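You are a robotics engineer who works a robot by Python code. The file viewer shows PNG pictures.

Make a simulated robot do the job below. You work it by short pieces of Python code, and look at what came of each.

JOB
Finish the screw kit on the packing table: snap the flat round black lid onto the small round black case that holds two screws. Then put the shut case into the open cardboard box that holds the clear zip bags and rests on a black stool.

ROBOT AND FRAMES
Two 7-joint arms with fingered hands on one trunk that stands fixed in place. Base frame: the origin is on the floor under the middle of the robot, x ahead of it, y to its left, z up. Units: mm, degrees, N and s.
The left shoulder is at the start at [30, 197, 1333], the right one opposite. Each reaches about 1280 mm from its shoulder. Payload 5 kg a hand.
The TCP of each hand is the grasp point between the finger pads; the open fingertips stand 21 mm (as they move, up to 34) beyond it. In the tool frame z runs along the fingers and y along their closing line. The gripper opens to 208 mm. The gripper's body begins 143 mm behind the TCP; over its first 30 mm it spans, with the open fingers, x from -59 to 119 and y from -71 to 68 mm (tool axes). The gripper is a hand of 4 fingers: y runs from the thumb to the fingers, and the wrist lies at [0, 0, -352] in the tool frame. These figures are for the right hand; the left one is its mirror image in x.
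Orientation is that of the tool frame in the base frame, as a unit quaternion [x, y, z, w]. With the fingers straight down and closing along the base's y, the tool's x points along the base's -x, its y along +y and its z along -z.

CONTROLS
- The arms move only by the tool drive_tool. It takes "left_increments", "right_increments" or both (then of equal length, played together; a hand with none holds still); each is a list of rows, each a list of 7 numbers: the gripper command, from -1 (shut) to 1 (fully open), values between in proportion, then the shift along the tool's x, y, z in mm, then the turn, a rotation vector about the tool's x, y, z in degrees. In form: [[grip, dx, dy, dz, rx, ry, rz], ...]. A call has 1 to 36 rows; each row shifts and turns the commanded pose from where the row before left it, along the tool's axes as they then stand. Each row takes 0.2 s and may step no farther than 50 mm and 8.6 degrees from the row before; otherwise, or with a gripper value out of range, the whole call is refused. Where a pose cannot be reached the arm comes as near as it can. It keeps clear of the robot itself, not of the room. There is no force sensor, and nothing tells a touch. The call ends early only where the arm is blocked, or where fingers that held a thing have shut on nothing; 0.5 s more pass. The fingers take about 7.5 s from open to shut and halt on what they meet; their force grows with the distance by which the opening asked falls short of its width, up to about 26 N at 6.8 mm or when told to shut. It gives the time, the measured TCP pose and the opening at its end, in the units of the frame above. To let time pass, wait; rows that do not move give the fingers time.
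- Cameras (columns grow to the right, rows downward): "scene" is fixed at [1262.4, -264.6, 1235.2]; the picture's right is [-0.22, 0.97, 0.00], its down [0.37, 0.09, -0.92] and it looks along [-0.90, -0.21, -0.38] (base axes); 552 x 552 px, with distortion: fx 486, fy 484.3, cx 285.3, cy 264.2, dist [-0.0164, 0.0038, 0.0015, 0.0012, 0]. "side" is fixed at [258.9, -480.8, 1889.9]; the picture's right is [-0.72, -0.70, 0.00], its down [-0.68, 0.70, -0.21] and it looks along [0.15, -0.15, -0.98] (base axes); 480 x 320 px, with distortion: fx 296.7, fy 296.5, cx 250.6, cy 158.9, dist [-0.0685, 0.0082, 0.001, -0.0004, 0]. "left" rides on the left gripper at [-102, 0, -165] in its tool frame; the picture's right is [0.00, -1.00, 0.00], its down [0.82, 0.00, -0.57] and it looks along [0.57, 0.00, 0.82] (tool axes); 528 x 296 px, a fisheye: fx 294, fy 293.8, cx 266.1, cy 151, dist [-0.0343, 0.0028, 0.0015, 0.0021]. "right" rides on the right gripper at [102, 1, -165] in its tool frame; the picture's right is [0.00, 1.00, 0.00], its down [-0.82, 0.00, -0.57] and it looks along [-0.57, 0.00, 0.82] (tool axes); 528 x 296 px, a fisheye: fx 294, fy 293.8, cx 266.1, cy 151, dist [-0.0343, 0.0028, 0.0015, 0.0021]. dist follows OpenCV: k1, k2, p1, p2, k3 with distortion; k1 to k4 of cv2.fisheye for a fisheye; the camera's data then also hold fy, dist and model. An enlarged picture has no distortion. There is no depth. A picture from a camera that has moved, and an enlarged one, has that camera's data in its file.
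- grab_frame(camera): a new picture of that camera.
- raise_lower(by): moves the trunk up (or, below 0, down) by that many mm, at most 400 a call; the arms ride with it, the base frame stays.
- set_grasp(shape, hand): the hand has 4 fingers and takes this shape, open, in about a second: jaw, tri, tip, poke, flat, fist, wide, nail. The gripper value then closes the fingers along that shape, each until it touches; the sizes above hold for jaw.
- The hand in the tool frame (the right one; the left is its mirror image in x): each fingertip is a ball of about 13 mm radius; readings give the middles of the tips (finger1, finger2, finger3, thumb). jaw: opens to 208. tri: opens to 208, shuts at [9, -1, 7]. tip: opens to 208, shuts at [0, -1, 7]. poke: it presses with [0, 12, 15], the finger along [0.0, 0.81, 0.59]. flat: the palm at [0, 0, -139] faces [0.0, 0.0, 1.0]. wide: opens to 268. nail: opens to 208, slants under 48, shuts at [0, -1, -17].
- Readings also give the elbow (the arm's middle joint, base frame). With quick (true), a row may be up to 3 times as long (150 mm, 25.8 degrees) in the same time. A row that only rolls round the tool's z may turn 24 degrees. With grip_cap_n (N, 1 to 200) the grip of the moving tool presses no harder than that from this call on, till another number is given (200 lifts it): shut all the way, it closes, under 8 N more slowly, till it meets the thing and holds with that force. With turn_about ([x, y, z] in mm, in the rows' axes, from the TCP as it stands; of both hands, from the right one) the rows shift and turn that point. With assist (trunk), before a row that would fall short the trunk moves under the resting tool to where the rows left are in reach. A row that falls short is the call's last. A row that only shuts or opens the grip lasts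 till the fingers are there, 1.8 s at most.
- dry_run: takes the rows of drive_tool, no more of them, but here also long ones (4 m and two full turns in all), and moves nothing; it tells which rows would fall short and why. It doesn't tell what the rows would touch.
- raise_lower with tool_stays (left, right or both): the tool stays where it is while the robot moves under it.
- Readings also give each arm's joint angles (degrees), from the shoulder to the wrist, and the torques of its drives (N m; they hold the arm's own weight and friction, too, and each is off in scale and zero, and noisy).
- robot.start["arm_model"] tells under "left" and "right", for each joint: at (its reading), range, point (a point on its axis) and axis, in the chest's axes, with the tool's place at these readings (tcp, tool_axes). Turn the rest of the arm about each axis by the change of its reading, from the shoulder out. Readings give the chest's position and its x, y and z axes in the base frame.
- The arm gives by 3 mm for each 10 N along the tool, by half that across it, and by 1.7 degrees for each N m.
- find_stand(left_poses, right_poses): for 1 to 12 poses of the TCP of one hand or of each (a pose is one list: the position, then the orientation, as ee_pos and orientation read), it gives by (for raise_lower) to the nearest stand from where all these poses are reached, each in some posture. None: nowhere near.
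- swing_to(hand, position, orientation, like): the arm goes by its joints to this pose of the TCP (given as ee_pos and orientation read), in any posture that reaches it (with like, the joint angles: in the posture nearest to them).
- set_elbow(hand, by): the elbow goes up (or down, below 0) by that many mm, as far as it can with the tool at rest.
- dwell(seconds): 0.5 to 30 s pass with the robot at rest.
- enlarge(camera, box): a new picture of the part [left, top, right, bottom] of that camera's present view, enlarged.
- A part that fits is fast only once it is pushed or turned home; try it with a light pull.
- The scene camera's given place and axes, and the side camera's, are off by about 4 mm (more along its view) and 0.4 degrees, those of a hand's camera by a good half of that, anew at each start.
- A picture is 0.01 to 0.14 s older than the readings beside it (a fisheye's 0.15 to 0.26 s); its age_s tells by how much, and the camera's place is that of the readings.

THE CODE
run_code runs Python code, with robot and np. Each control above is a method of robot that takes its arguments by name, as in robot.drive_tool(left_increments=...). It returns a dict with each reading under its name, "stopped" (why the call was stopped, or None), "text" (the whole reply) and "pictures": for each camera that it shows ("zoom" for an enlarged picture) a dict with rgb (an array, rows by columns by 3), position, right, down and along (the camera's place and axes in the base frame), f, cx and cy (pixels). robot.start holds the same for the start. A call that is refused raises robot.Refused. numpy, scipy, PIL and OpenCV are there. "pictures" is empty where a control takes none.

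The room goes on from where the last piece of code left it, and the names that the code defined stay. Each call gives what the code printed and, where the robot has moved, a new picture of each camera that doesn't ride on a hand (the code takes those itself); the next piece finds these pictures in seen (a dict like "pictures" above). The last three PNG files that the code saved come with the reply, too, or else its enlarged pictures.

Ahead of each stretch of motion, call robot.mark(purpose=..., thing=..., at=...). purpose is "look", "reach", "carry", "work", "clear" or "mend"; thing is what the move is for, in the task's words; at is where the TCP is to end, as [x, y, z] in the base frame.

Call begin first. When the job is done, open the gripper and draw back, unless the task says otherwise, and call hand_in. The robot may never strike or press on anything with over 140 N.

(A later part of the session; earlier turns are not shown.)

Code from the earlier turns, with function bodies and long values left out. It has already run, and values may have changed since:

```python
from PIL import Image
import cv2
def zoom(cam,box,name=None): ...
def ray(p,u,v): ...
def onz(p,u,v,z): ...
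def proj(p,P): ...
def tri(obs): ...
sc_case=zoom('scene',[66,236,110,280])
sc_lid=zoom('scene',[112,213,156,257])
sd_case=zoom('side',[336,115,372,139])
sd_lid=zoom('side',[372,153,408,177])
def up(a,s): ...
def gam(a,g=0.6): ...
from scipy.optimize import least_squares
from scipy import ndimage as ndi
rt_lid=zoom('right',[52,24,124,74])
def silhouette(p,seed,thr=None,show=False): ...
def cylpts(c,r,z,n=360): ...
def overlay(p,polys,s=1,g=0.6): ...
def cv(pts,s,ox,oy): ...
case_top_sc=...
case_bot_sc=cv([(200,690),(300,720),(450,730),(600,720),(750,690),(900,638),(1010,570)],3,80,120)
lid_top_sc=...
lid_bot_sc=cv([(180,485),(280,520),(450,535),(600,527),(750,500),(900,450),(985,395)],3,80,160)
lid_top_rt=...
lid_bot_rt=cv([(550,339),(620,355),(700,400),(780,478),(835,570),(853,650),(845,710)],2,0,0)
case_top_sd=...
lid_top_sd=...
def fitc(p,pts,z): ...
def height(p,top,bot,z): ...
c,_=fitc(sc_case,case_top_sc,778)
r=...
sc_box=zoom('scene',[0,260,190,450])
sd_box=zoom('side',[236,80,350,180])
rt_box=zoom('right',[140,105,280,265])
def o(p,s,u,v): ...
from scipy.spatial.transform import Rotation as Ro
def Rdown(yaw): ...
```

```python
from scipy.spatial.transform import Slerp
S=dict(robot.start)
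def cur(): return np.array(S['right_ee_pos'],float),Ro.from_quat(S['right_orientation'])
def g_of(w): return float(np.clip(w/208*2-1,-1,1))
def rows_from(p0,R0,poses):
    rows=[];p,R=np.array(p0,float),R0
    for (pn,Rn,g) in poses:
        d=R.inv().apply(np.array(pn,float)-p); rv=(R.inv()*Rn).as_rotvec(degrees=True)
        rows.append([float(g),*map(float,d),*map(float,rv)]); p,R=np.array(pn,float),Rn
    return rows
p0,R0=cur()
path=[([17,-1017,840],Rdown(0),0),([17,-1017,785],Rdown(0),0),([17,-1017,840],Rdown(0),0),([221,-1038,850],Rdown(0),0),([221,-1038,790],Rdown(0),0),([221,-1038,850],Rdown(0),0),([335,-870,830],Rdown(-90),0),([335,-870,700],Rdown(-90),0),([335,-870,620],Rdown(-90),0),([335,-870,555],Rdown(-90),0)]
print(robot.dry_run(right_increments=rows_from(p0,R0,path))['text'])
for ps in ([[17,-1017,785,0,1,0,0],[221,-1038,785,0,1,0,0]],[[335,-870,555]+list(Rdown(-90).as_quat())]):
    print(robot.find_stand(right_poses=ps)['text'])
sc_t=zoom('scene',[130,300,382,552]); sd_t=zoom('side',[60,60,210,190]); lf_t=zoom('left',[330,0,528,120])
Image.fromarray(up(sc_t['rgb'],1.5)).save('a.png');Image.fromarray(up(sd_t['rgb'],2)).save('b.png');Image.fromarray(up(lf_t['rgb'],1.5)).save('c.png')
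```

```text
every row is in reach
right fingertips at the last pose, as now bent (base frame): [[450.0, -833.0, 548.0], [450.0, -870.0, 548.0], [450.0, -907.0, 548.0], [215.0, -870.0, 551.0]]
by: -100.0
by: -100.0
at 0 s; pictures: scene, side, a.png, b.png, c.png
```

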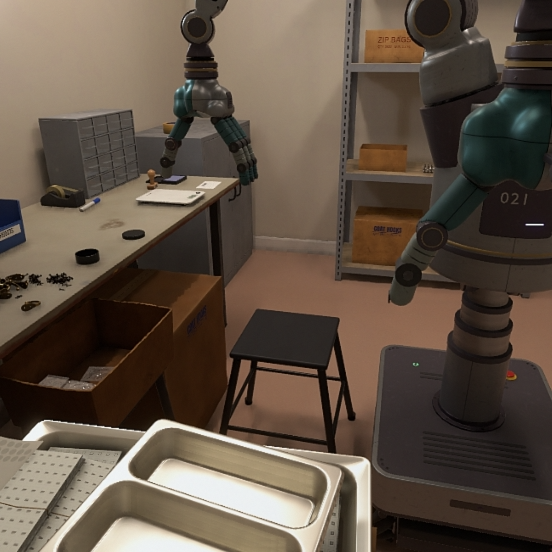

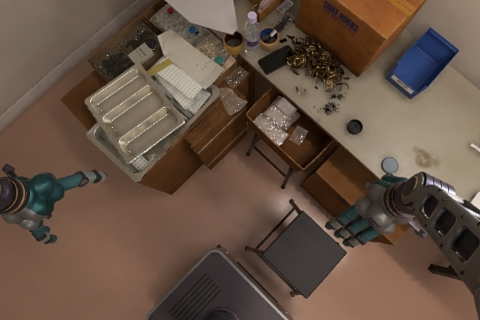

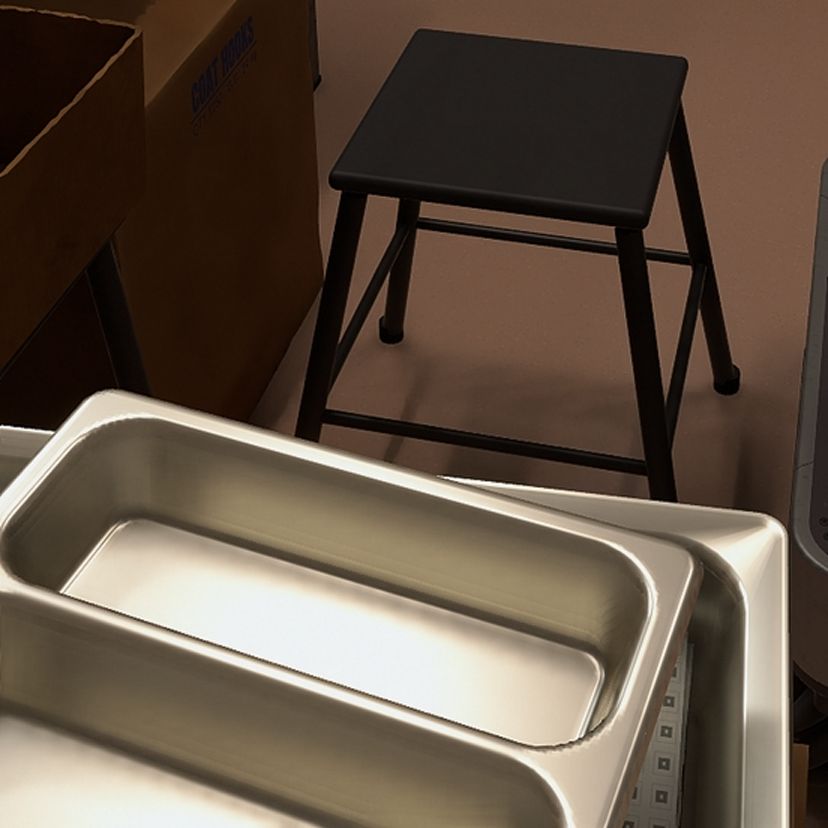

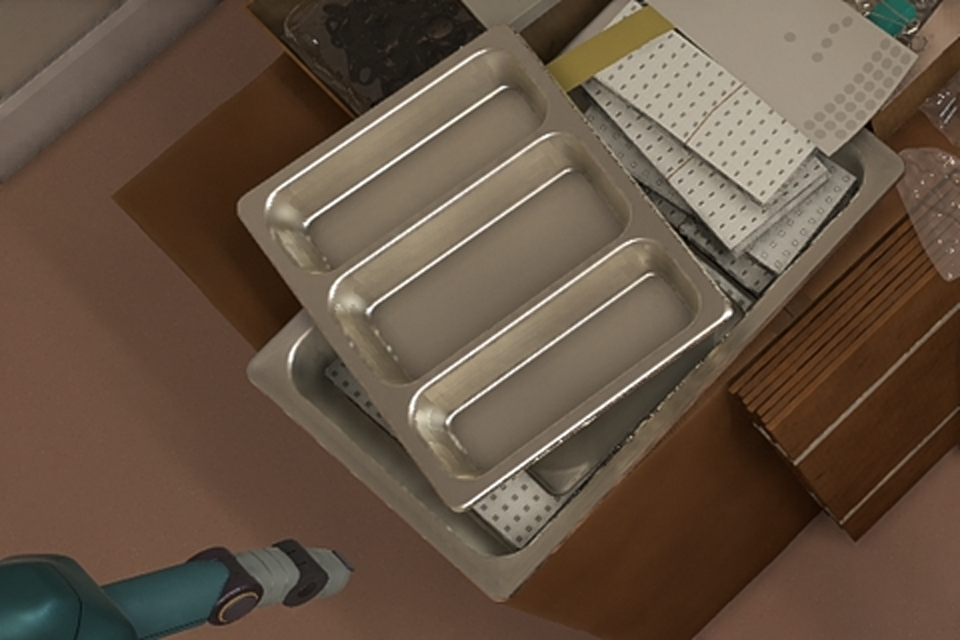

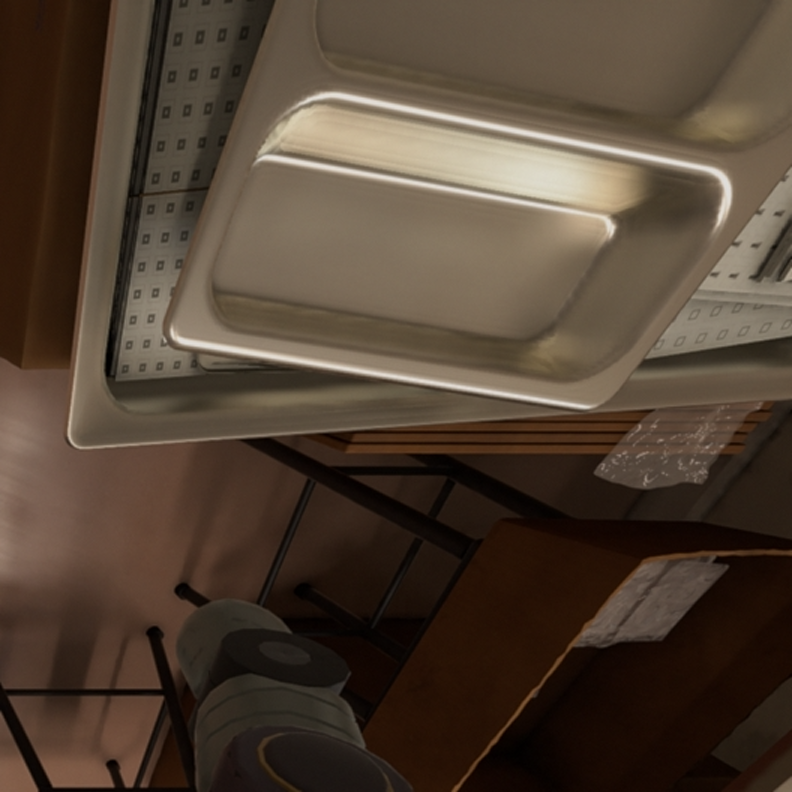

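```python
def ease(n): 
    t=np.arange(1,n+1)/n; return t*t*(3-2*t)
def bez(P,t):
    P=[np.array(x,float) for x in P]
    while len(P)>1: P=[a*(1-t)+b*t for a,b in zip(P[:-1],P[1:])]
    return P[0]
LOG=[]
def show(r):
    for k in ('stopped','clock','right_ee_pos','right_orientation','right_width','right_fingertips','right_joint angles','right_joint torques','chest position'): print(k,r.get(k))
def drive(rows,**kw):
    global S
    r=robot.drive_tool(right_increments=rows,**kw); S=r; LOG.append(r); show(r); return r
p0,R0=cur()
tgt=np.array([16,-1015,822.])
sl=Slerp([0,1],Ro.concatenate([R0,Rdown(0)]))
poses=[(bez([p0,[22,-990,930],tgt],t),sl(t),g_of(92)) for t in ease(18)]
robot.mark(purpose='reach',thing='flat round black lid',at=list(tgt))
r=drive(rows_from(p0,R0,poses))
print(r['text'])
h1=robot.grab_frame(camera='right')['pictures']['right']
Image.fromarray(gam(up(h1['rgb'],2))).save('a.png')
sc1=zoom('scene',[70,170,180,280]); Image.fromarray(gam(up(sc1['rgb'],2))).save('b.png')
```

```text
stopped None
clock 4.8
right_ee_pos [13.8, -1014.8, 824.7]
right_orientation [0.0, 1.0, -0.001, 0.0]
right_width 91.1
right_fingertips [[37.0, 59.3, 7.5], [-0.4, 59.1, 8.3], [-36.8, 59.0, 7.8], [0.2, -60.7, 6.1]]
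right_joint angles [102.7, 51.7, 22.4, 63.7, -22.7, 47.8, -169.0]
right_joint torques [2.67, -55.34, 4.24, -11.08, -0.36, 0.13, 0.38]
chest position [2.6, -5.5, 1330.9]
clock: 4.8
left_ee_pos: [700.4, -129.2, 973.2]
left_orientation: [-0.001, 1.0, 0.001, -0.001]
left_width: 207.9
left_shape: jaw
left_fingertips: [[-37.1, 117.0, 7.9], [0.2, 116.9, 7.7], [36.8, 116.4, 7.6], [0.2, -119.9, 6.8]]
left_joint angles: [-37.5, 60.7, -20.6, 84.1, 0.0, 45.7, 115.7]
left_joint torques: [-21.46, -53.11, -0.35, -24.05, -0.56, 0.1, -0.21]
left_elbow: [387.1, 27.2, 1607.8]
right_ee_pos: [13.8, -1014.8, 824.7]
right_orientation: [0.0, 1.0, -0.001, 0.0]
right_width: 91.1
right_shape: jaw
right_fingertips: [[37.0, 59.3, 7.5], [-0.4, 59.1, 8.3], [-36.8, 59.0, 7.8], [0.2, -60.7, 6.1]]
right_joint angles: [102.7, 51.7, 22.4, 63.7, -22.7, 47.8, -169.0]
right_joint torques: [2.67, -55.34, 4.24, -11.08, -0.36, 0.13, 0.38]
right_elbow: [-43.2, -659.3, 1448.0]
right joints allow a turn about the tool's z of: [360.0, -10.0]
trunk travel left (down, up): [-186.0, 304.0]
chest position: [2.6, -5.5, 1330.9]
chest axes: [[1.0, 0.0, -0.0022], [0.0, 1.0, 0.004], [0.0022, -0.004, 1.0]]
at 5 s; pictures: scene, side, a.png, b.png
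```

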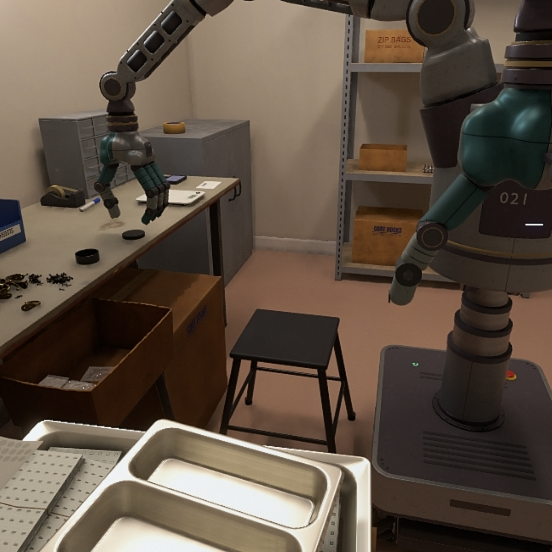

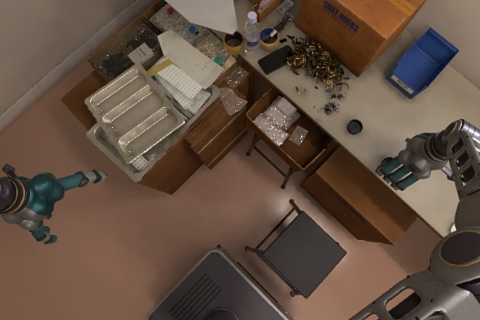

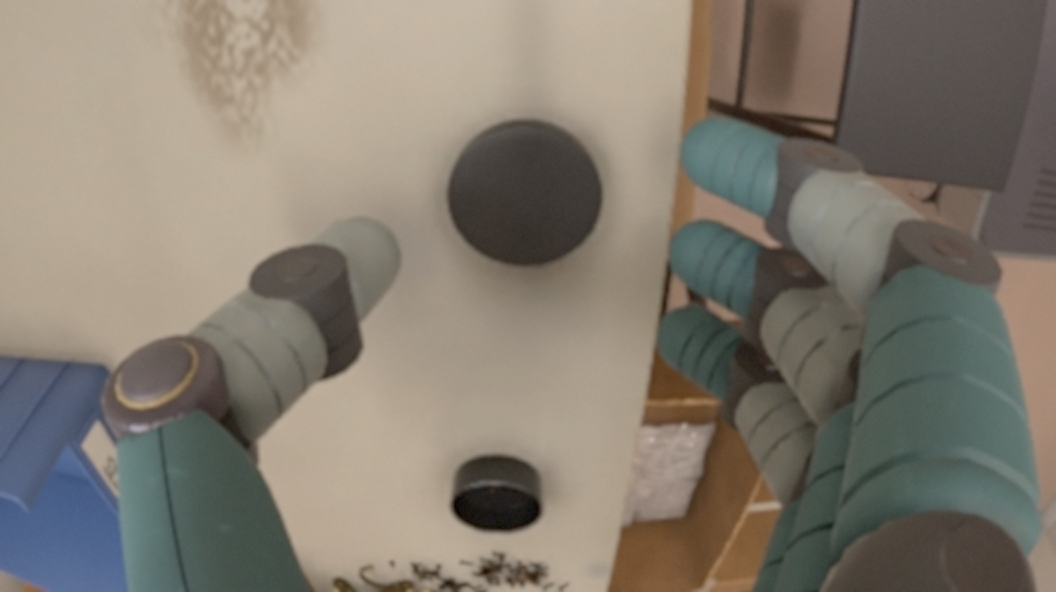

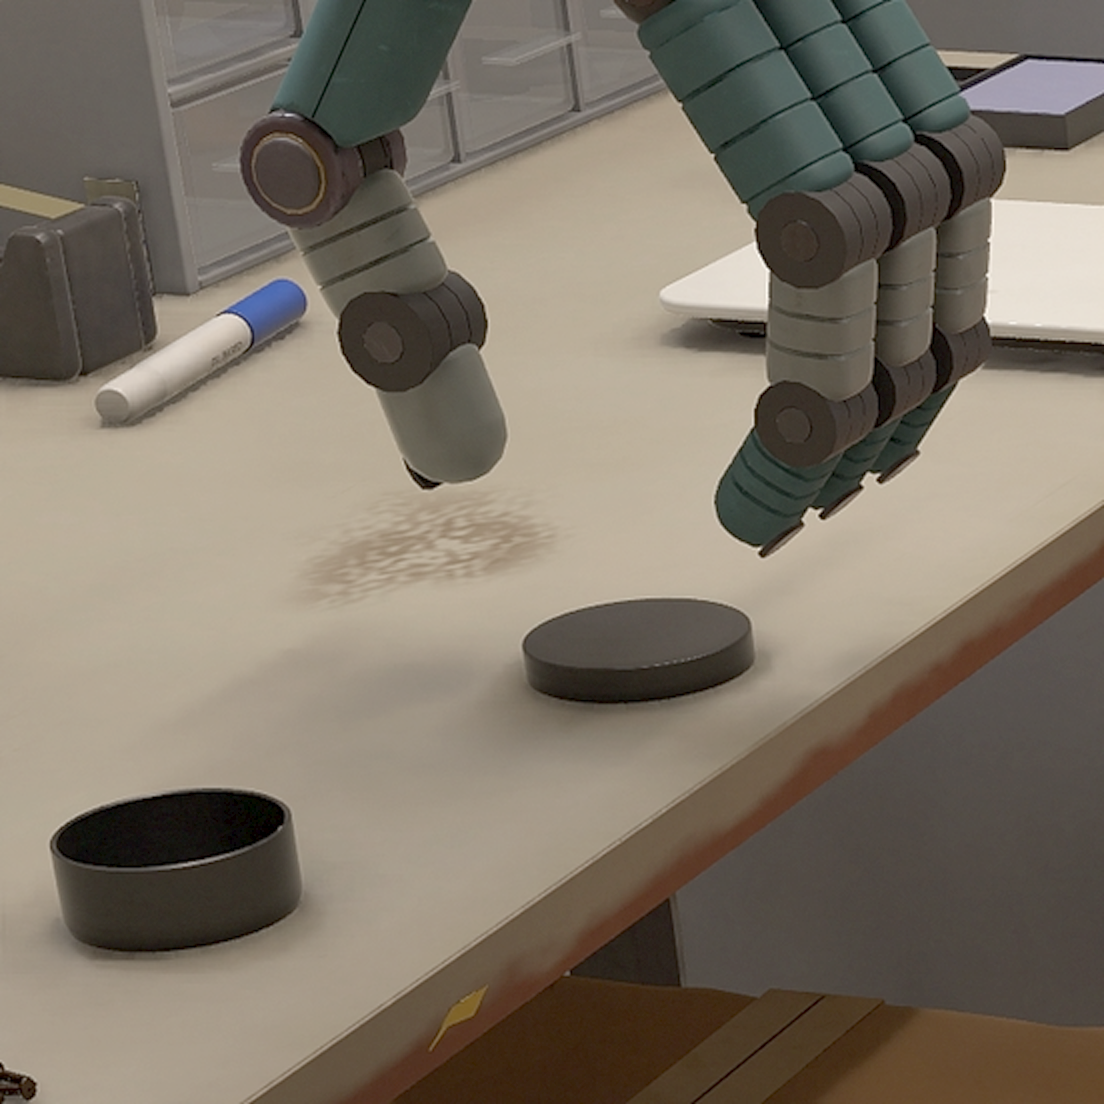

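```python
S1=S
h1_lid=zoom('right',[212,46,312,146]); h1_case=zoom('right',[218,216,278,276]); h1_f=zoom('right',[150,20,400,230])
sc1_f=zoom('scene',[102,190,166,245])
Image.fromarray(gam(up(np.hstack([h1_lid['rgb'],h1_case['rgb']]),1.5),0.5)).save('a.png')
Image.fromarray(gam(up(h1_f['rgb'],2))).save('b.png')
def tips(S):
    return np.array(S['right_ee_pos'])+Ro.from_quat(S['right_orientation']).apply(np.array(S['right_fingertips']))
def ballring(p,c,r,n=60):
    d=c-p['position']; d/=np.linalg.norm(d); a=np.cross(d,[0,0.3,1.]); a/=np.linalg.norm(a); b=np.cross(d,a)
    t=np.linspace(0,2*np.pi,n)[:,None]; return c+r*(np.cos(t)*a+np.sin(t)*b)
RR=[13,13,13,15]
T=tips(S)
Image.fromarray(overlay(h1_f,[ballring(h1_f,c,r) for c,r in zip(T,RR)],2)).save('b.png')
Image.fromarray(overlay(sc1_f,[ballring(sc1_f,c,r) for c,r in zip(T,RR)],2)).save('c.png')
print(h1_f['position'],h1_f['along'])
```

```text
[  -88.3 -1014.4   987.4] [ 0.57 -0.   -0.82]
at 5 s; pictures: a.png, b.png, c.png
```

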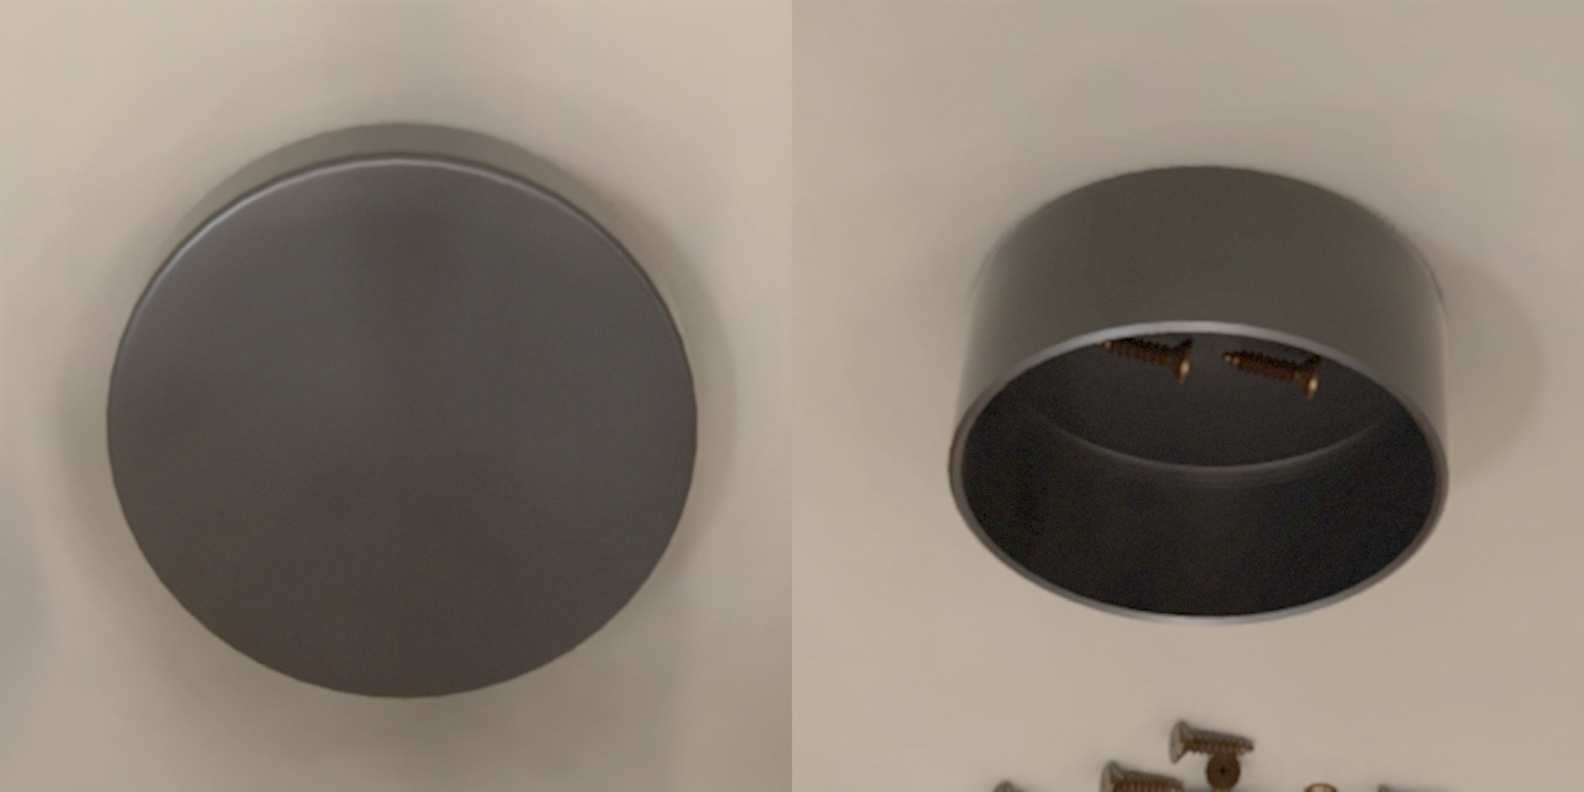

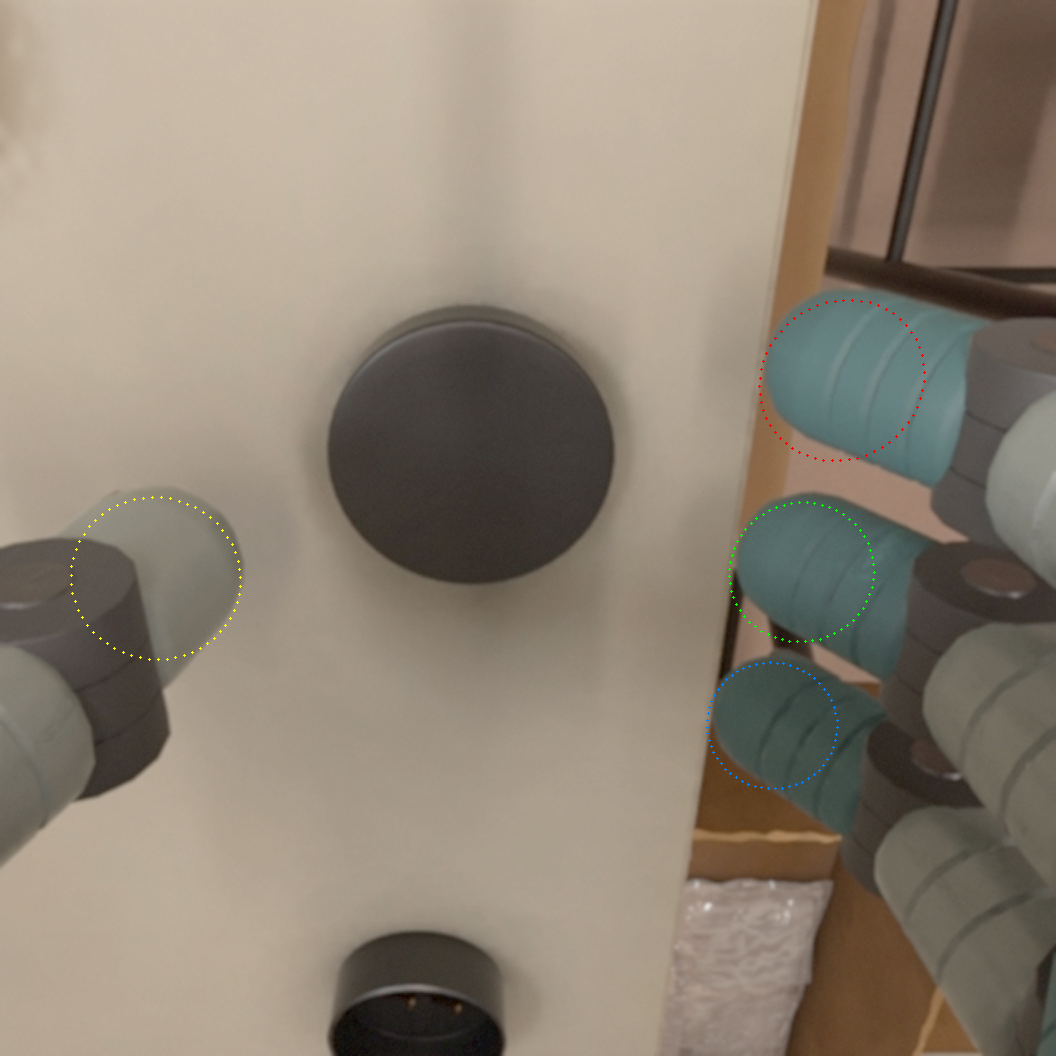

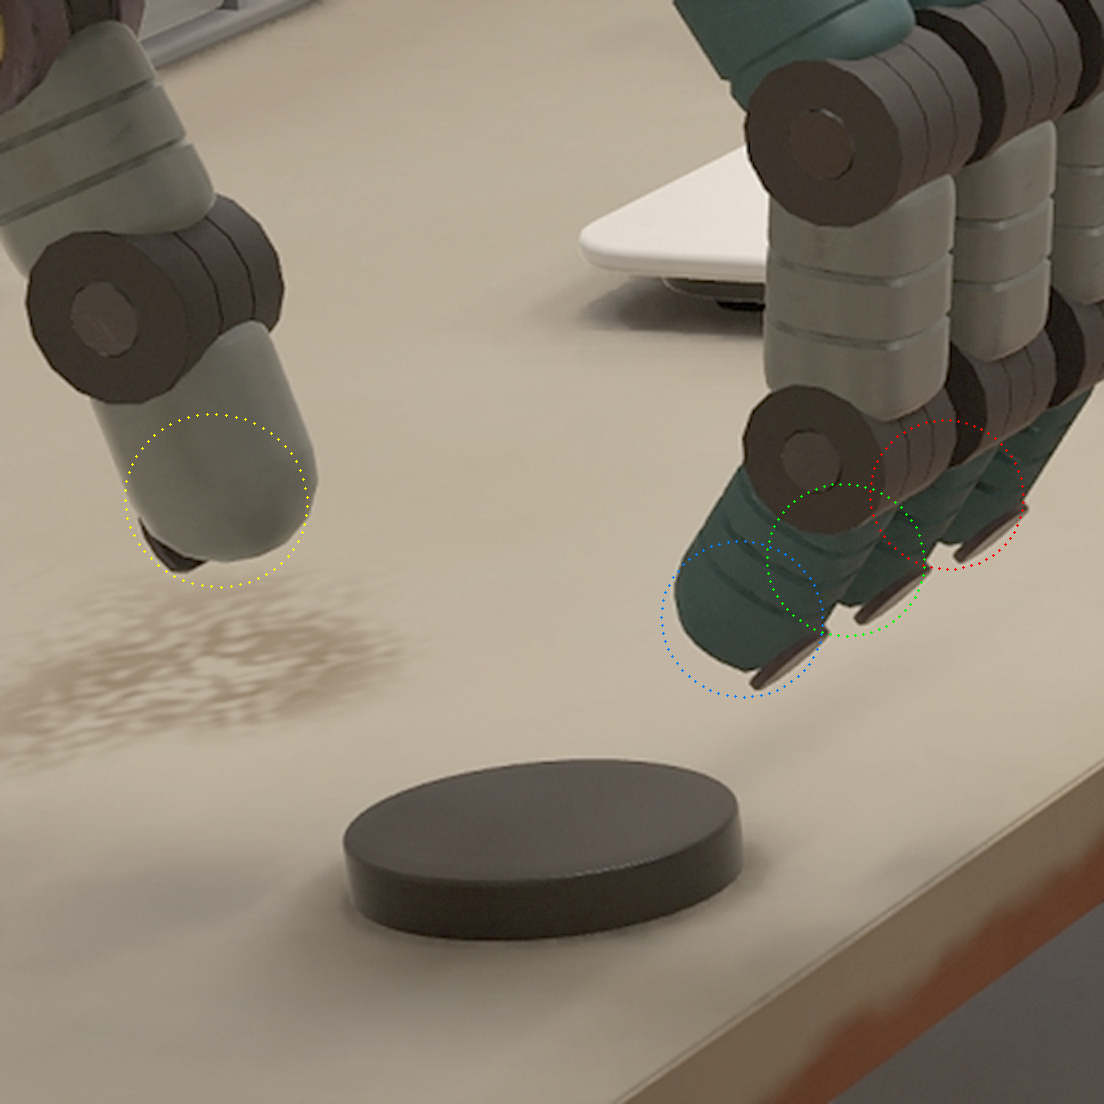

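```python
lid_top_h1=cv([(107,420),(125,325),(170,255),(250,190),(330,160),(400,153),(480,163),(560,195),(640,262),(685,345),(698,425),(680,520),(630,600),(550,663),(470,691),(400,698),(320,687),(240,653),(170,592),(122,510)],1.5,0,0)
lid_bot_h1=cv([(250,160),(320,132),(400,122),(480,132),(550,162)],1.5,0,0)
case_top_h1=cv([(949,470),(975,402),(1040,353),(1120,327),(1200,320),(1290,330),(1370,362),(1428,415),(1448,475),(1425,540),(1370,587),(1290,616),(1200,626),(1110,615),(1030,583),(972,532)],1.5,-528,0)
case_bot_h1=cv([(1020,222),(1100,180),(1200,165),(1300,178),(1380,214),(1425,260)],1.5,-528,0)
def snap(p,pts,w=4):
    # move points to the strongest gradient along the normal of the fitted ellipse
    g=cv2.GaussianBlur(p['rgb'].astype(np.float32).mean(2),(0,0),1.0)
    (cx,cy),(A,B),an=cv2.fitEllipse(pts.astype(np.float32)); an=np.radians(an)
    Rm=np.array([[np.cos(an),-np.sin(an)],[np.sin(an),np.cos(an)]]); out=[]
    for q in pts:
        l=Rm.T@(q-[cx,cy]); n=Rm@(l/np.array([A*A,B*B])); n/=np.linalg.norm(n)
        s=np.arange(-w,w+.01,.25); xy=q+s[:,None]*n
        v=ndi.map_coordinates(g,[xy[:,1],xy[:,0]],order=3); d=np.gradient(v)
        out.append(xy[np.argmax(d)])
    return np.array(out)
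OBS=[]
def add(cam,pid,p,what,pts,sig=0.25): OBS.append((cam,pid,p,what,np.array(pts,float),sig))
add('scene',None,sc_lid,'lt',lid_top_sc,.4);add('scene',None,sc_lid,'lb',lid_bot_sc,.4)
add('scene',None,sc_case,'ct',case_top_sc,.4);add('scene',None,sc_case,'cb',case_bot_sc,.4)
add('side',None,sd_lid,'lt',lid_top_sd,.5);add('side',None,sd_case,'ct',case_top_sd,.5)
add('right',0,rt_lid,'lt',lid_top_rt,.3);add('right',0,rt_lid,'lb',lid_bot_rt,.3)
add('right',1,h1_lid,'lt',lid_top_h1,.2);add('right',1,h1_lid,'lb',lid_bot_h1,.2)
add('right',1,h1_case,'ct',case_top_h1,.25);add('right',1,h1_case,'cb',case_bot_h1,.25)
KN=[] # known points
for c,uv in zip(T,[(848,371),(808,562),(778,717),(159,568)]): KN.append(('right',1,h1_f,c,cv([uv],2,0,0)[0],0.5,1))
KN.append(('scene',None,sc1_f,T[3],cv([(227,474)],2,0,0)[0],0.7,1));KN.append(('scene',None,sc1_f,T[2],cv([(755,592)],2,0,0)[0],0.7,1))
TIE=[[('scene',None,*o(sc_box,2,522,617)),('side',None,*o(sd_box,2.5,718,414)),('right',0,*o(rt_box,2,391,293))],
     [('scene',None,*o(sc_box,2,468,699)),('side',None,*o(sd_box,2.5,634,363)),('right',0,*o(rt_box,2,442,400))],
     [('scene',None,*o(sc_box,2,154,247)),('side',None,*o(sd_box,2.5,691,82)),('right',0,*o(rt_box,2,175,935))]]
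CI={'scene':0,'side':1,'right':2}
def corr(p,c,e=None):
    M=np.stack([p['right'],p['down'],p['along']],1)
    q=dict(p); q['position']=p['position']+M@c[:3]; M2=M@Ro.from_rotvec(c[3:],degrees=True).as_matrix()
    if e is not None:
        q['position']=q['position']+e[:3]; M2=Ro.from_rotvec(e[3:],degrees=True).as_matrix()@M2
    q['right'],q['down'],q['along']=M2.T; return q
def circ_res(p,pts,c,r,z):
    # distance (mm, across the ray) of rays from a level circle
    d=ray(p,pts[:,0],pts[:,1]); t=(z-p['position'][2])/d[:,2]; Q=p['position']+t[:,None]*d
    v=Q[:,:2]-c; L=np.linalg.norm(v,axis=1); tang=np.stack([-v[:,1]/L,v[:,0]/L,0*L],1)
    n=np.cross(d,tang); n/=np.linalg.norm(n,axis=1)[:,None]
    return (L-r)*np.abs(n[:,0]*v[:,0]/L+n[:,1]*v[:,1]/L)
def BA(npose):
    def res(x):
        zt,lx,ly,lr,lh,cx,cy,cr,ch=x[:9]; C=x[9:27].reshape(3,6); E=x[27:].reshape(-1,6); out=[]
        def cam(n,pid,p): return corr(p,C[CI[n]],None if pid is None else E[pid])
        G={'lt':((lx,ly),lr,zt+lh),'lb':((lx,ly),lr,zt),'ct':((cx,cy),cr,zt+ch),'cb':((cx,cy),cr,zt)}
        for n,pid,p,w,pts,s in OBS: out+=list(circ_res(cam(n,pid,p),pts,*G[w])/s)
        for n,pid,p,X,uv,s,tp in KN:
            q=cam(n,None,p); d=ray(q,*uv)[0]; out+=list(np.cross(X-q['position'],d)/s)
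        for t in TIE:
            ob=[(cam(n,pid,p),u,v) for n,pid,p,u,v in t]; X,_=tri(ob)
            for q,u,v in ob: out+=list(np.cross(X-q['position'],ray(q,u,v)[0])/1.0)
        out+=list((C[:2]/[3,3,6,.3,.3,.3]).ravel())+list(C[2]/[1.8,1.8,3,.2,.2,.2])+list((E/[.4,.4,.4,.08,.08,.08]).ravel())
        return np.array(out)
    x0=np.r_[755,17,-1016,32.6,10.4,221,-1038,30,22.5,np.zeros(18+6*npose)]
    r=least_squares(res,x0); sd=np.sqrt(np.diag(np.linalg.inv(r.jac.T@r.jac)))
    print('cost',r.cost,len(r.fun)); print(r.x[:9]); print(sd[:9]); print(r.x[9:].reshape(-1,6)); return r.x
X=BA(2)
```

```text
cost 28.099979317323182 212
[  751.22    19.14 -1019.39    33.04    10.31   222.16 -1039.44    29.71
    22.4 ]
[0.52 0.52 0.45 0.08 0.17 0.73 0.62 0.09 0.15]
[[-1.59 -1.09  5.24 -0.2  -0.07 -0.01]
 [-1.46  0.75  1.44 -0.18 -0.   -0.06]
 [-0.39  1.64  1.81 -0.02 -0.16 -0.1 ]
 [-0.02  0.05  0.36 -0.08 -0.04  0.04]
 [ 0.2  -0.3  -0.4   0.01  0.04 -0.05]]
at 5 s; pictures: none, as the robot has not moved
```

```python
p0,R0=cur()
tgt=np.array([19.1,-1019.4,776.])
poses=[(bez([p0,[tgt[0],tgt[1],800],tgt],t),R0,g_of(78)) for t in ease(6)]
robot.mark(purpose='reach',thing='flat round black lid',at=[19.1,-1019.4,773])
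r=drive(rows_from(p0,R0,poses))
C=X[9:27].reshape(3,6)
S2=S; T=tips(S)
h2=zoom('right',[170,50,370,210]); sc2=zoom('scene',[106,205,162,255])
lidring=[cylpts(X[1:3],X[3],X[0]+X[4]),cylpts(X[1:3],X[3],X[0])]
q=corr(h2,C[2]); Image.fromarray(overlay(q,[ballring(q,c,r) for c,r in zip(T,RR)]+lidring,2)).save('a.png')
q=corr(sc2,C[0]); Image.fromarray(overlay(q,[ballring(q,c,r) for c,r in zip(T,RR)]+lidring,2)).save('b.png')
```

```text
stopped None
clock 6.4
right_ee_pos [19.8, -1020.0, 775.8]
right_orientation [0.0, 1.0, 0.0, 0.0]
right_width 77.4
right_fingertips [[36.8, 51.3, 8.1], [0.0, 50.7, 8.1], [-37.5, 51.4, 8.5], [0.0, -54.1, 6.4]]
right_joint angles [101.0, 56.9, 21.5, 59.2, -23.4, 47.0, -168.9]
right_joint torques [2.5, -56.8, 3.8, -10.63, -0.38, 0.21, 0.64]
chest position [2.7, -5.7, 1330.9]
at 6 s; pictures: scene, side, a.png, b.png
```

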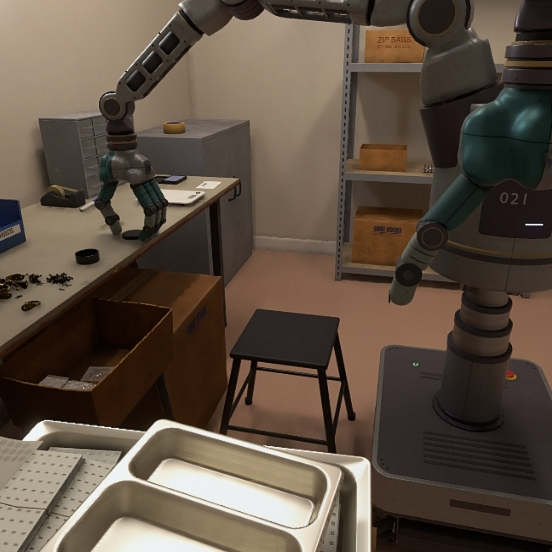

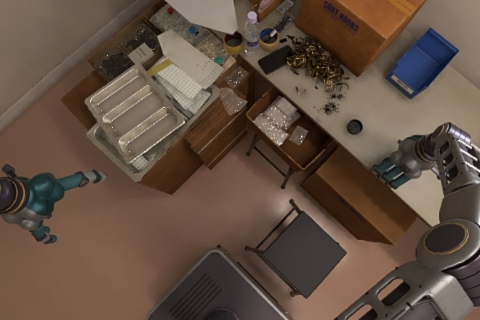

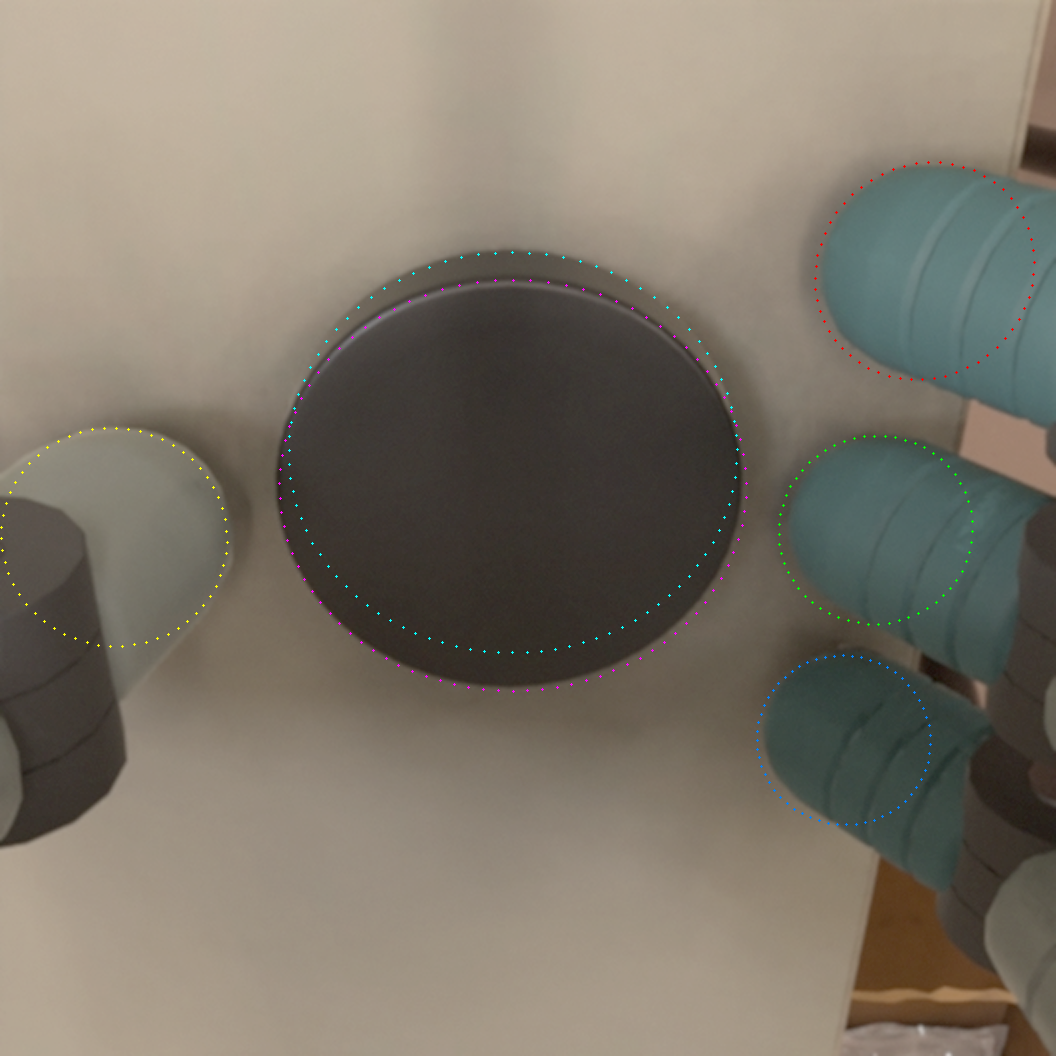

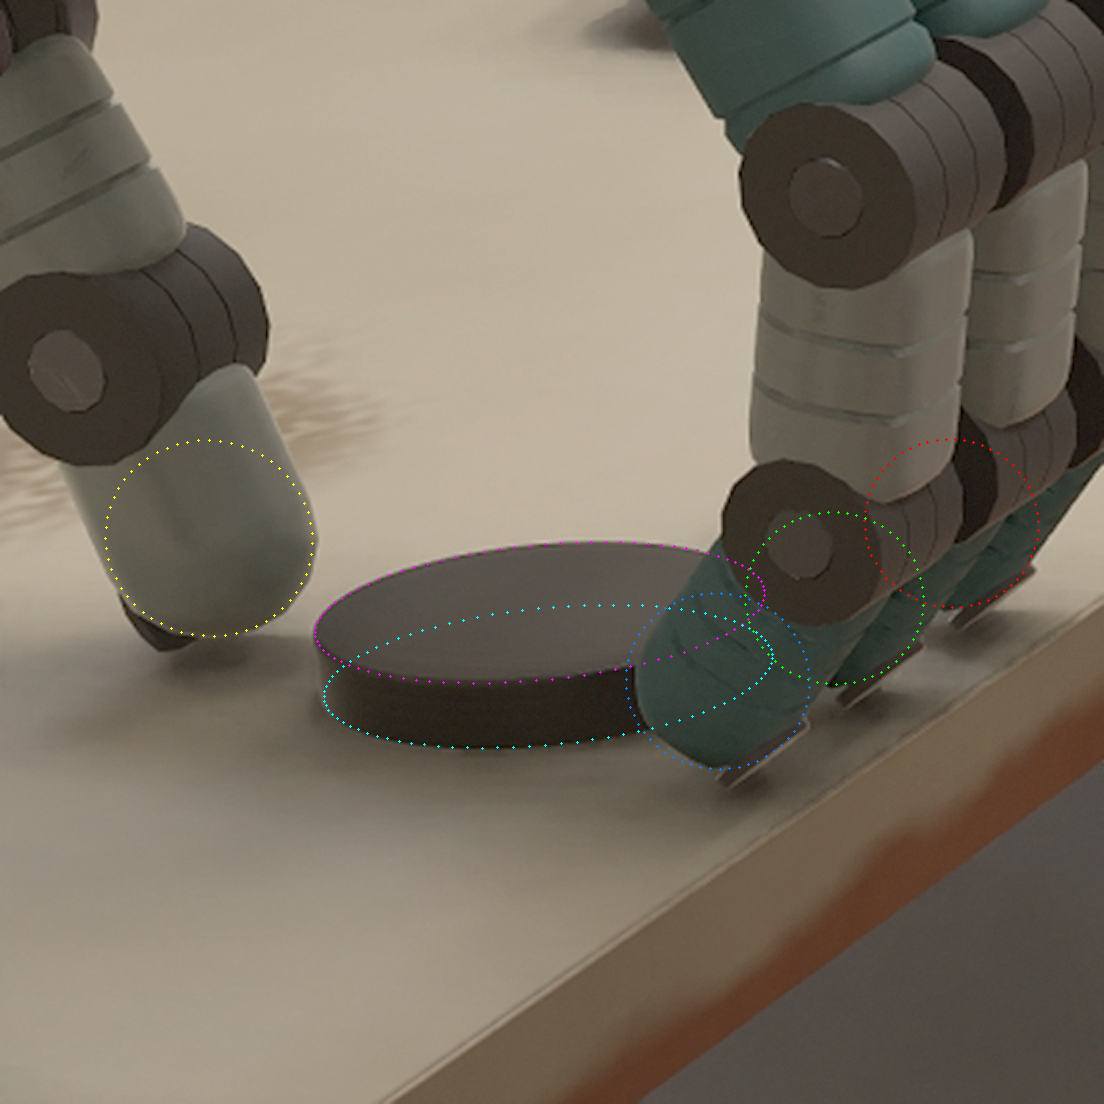

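```python
p0,R0=cur()
tgt=np.array([18.9,-1019.7,772.9])
poses=[(tgt,R0,g_of(74)),(tgt,R0,-1),(tgt,R0,-1)]
r=drive(rows_from(p0,R0,poses))
def look(hbox=[170,50,370,210],sbox=[106,205,162,255],extra=[]):
    T=tips(S)
    h=zoom('right',hbox); s=zoom('scene',sbox)
    q=corr(h,C[2]); Image.fromarray(overlay(q,[ballring(q,c,r) for c,r in zip(T,RR)]+extra,2)).save('a.png')
    q=corr(s,C[0]); Image.fromarray(overlay(q,[ballring(q,c,r) for c,r in zip(T,RR)]+extra,2)).save('b.png')
    return h,s
S3=S
h3,sc3=look(extra=lidring)
```

```text
stopped None
clock 10.1
right_ee_pos [18.8, -1020.2, 773.1]
right_orientation [0.002, 1.0, -0.001, -0.001]
right_width 46.3
right_fingertips [[37.3, 14.2, 8.8], [0.7, 41.9, 8.4], [-36.4, 24.9, 8.4], [0.1, -46.8, 6.1]]
right_joint angles [100.9, 57.1, 21.3, 59.0, -23.5, 47.0, -168.7]
right_joint torques [2.08, -53.7, 3.78, -9.54, -0.1, -0.21, 0.32]
chest position [2.6, -5.1, 1330.9]
at 10 s; pictures: scene, side, a.png, b.png
```

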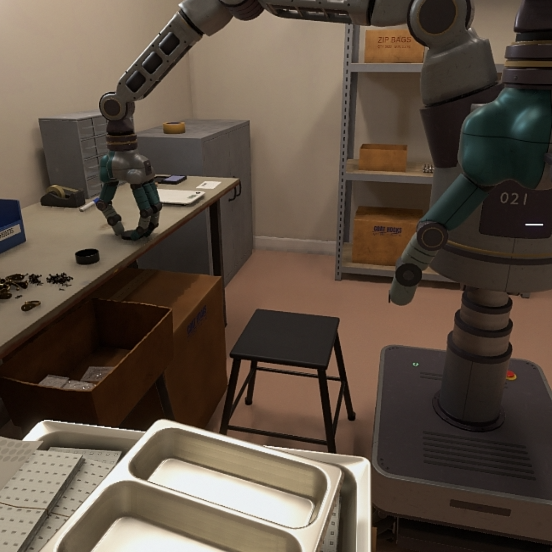

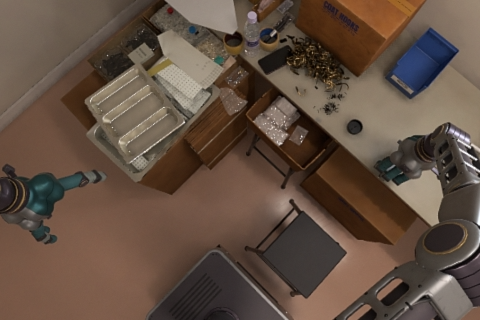

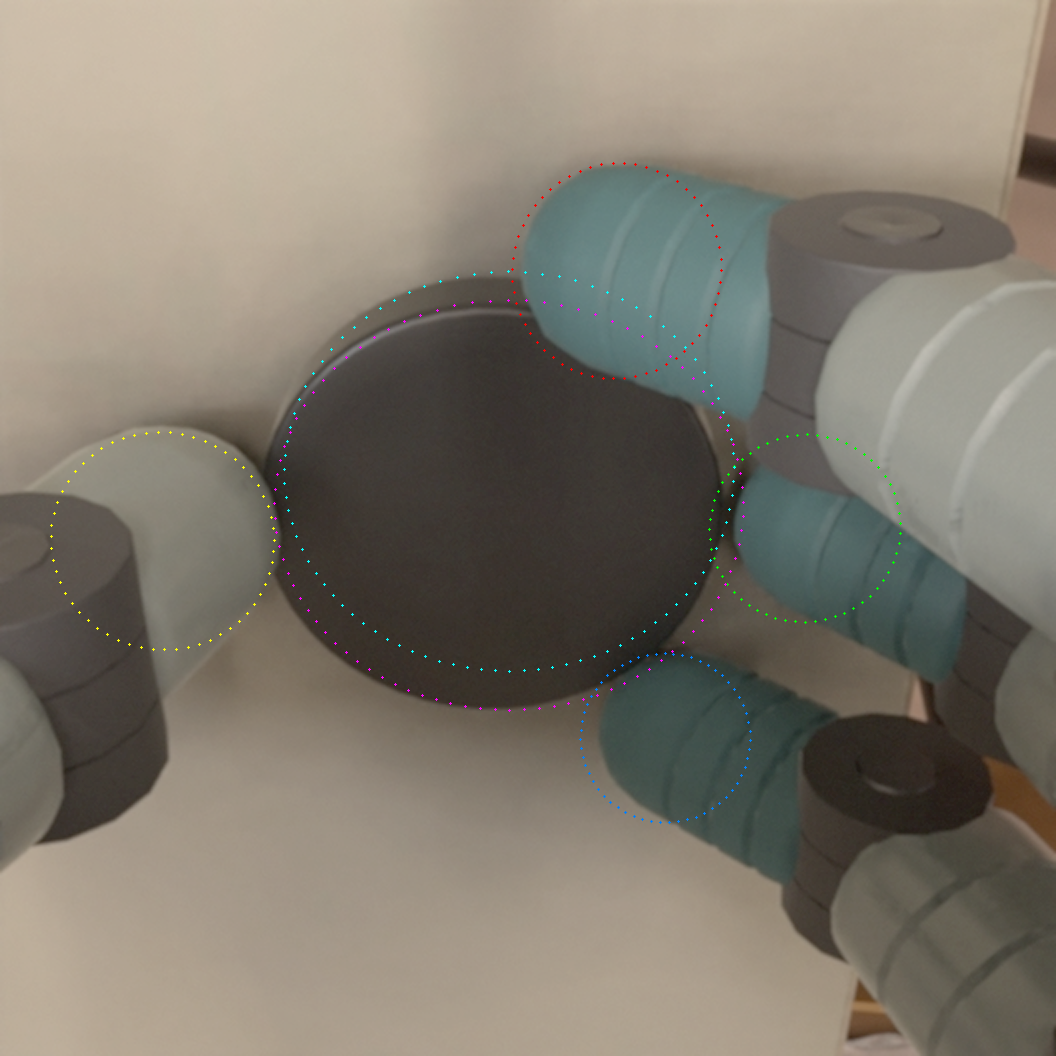

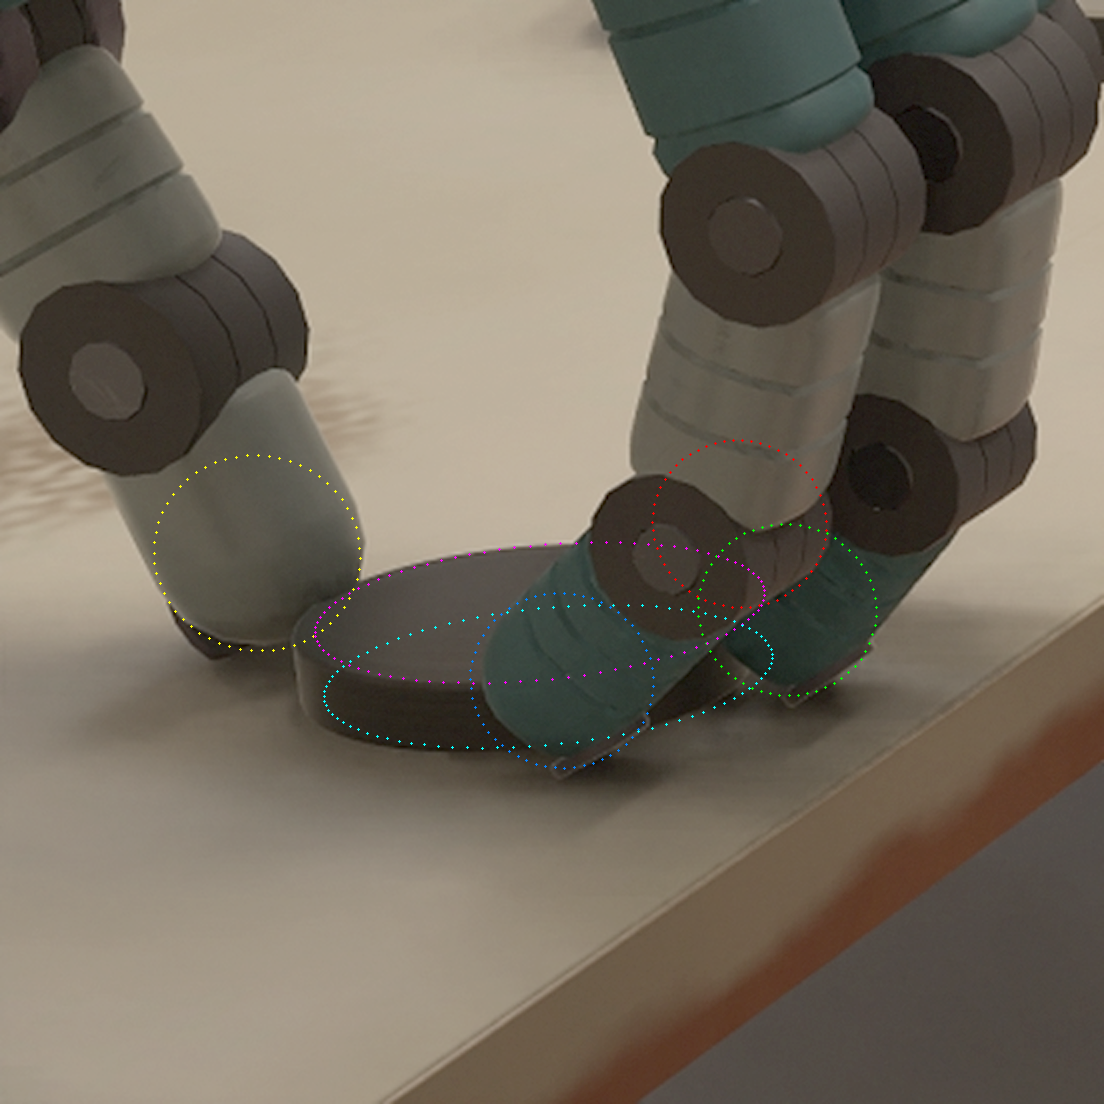

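```python
p0,R0=cur()
robot.mark(purpose='carry',thing='flat round black lid',at=[221,-1037.5,810])
poses=[(p0+[dx,0,dz],R0,-1) for dx,dz in ((0,3),(0,9),(2,18),(6,26))]
r=drive(rows_from(p0,R0,poses))
S4=S
p,R=cur()
def toolring(c,r,z):
    p,R=cur(); return p+R.apply(cylpts(c,r,z))
h4,sc4=look(sbox=[104,198,160,248],extra=[toolring((-1,-2),33,11.6),toolring((-1,-2),33,21.9)])
```

```text
stopped stopped in row 4 (right hand): the held thing left the tool; the commanded pose is now the measured one
clock 11.4
right_ee_pos [24.8, -1020.1, 797.5]
right_orientation [0.0, 1.0, 0.0, 0.001]
right_width 29.0
right_fingertips [[36.7, 8.8, 8.2], [-0.1, 34.5, 8.1], [-36.5, 18.4, 9.4], [0.0, -36.7, 6.2]]
right_joint angles [101.0, 54.7, 21.7, 60.9, -23.1, 47.5, -168.4]
right_joint torques [2.09, -56.21, 4.3, -11.12, -0.45, 0.22, 0.47]
chest position [2.7, -5.6, 1330.8]
at 12 s; pictures: scene, side, a.png, b.png
```

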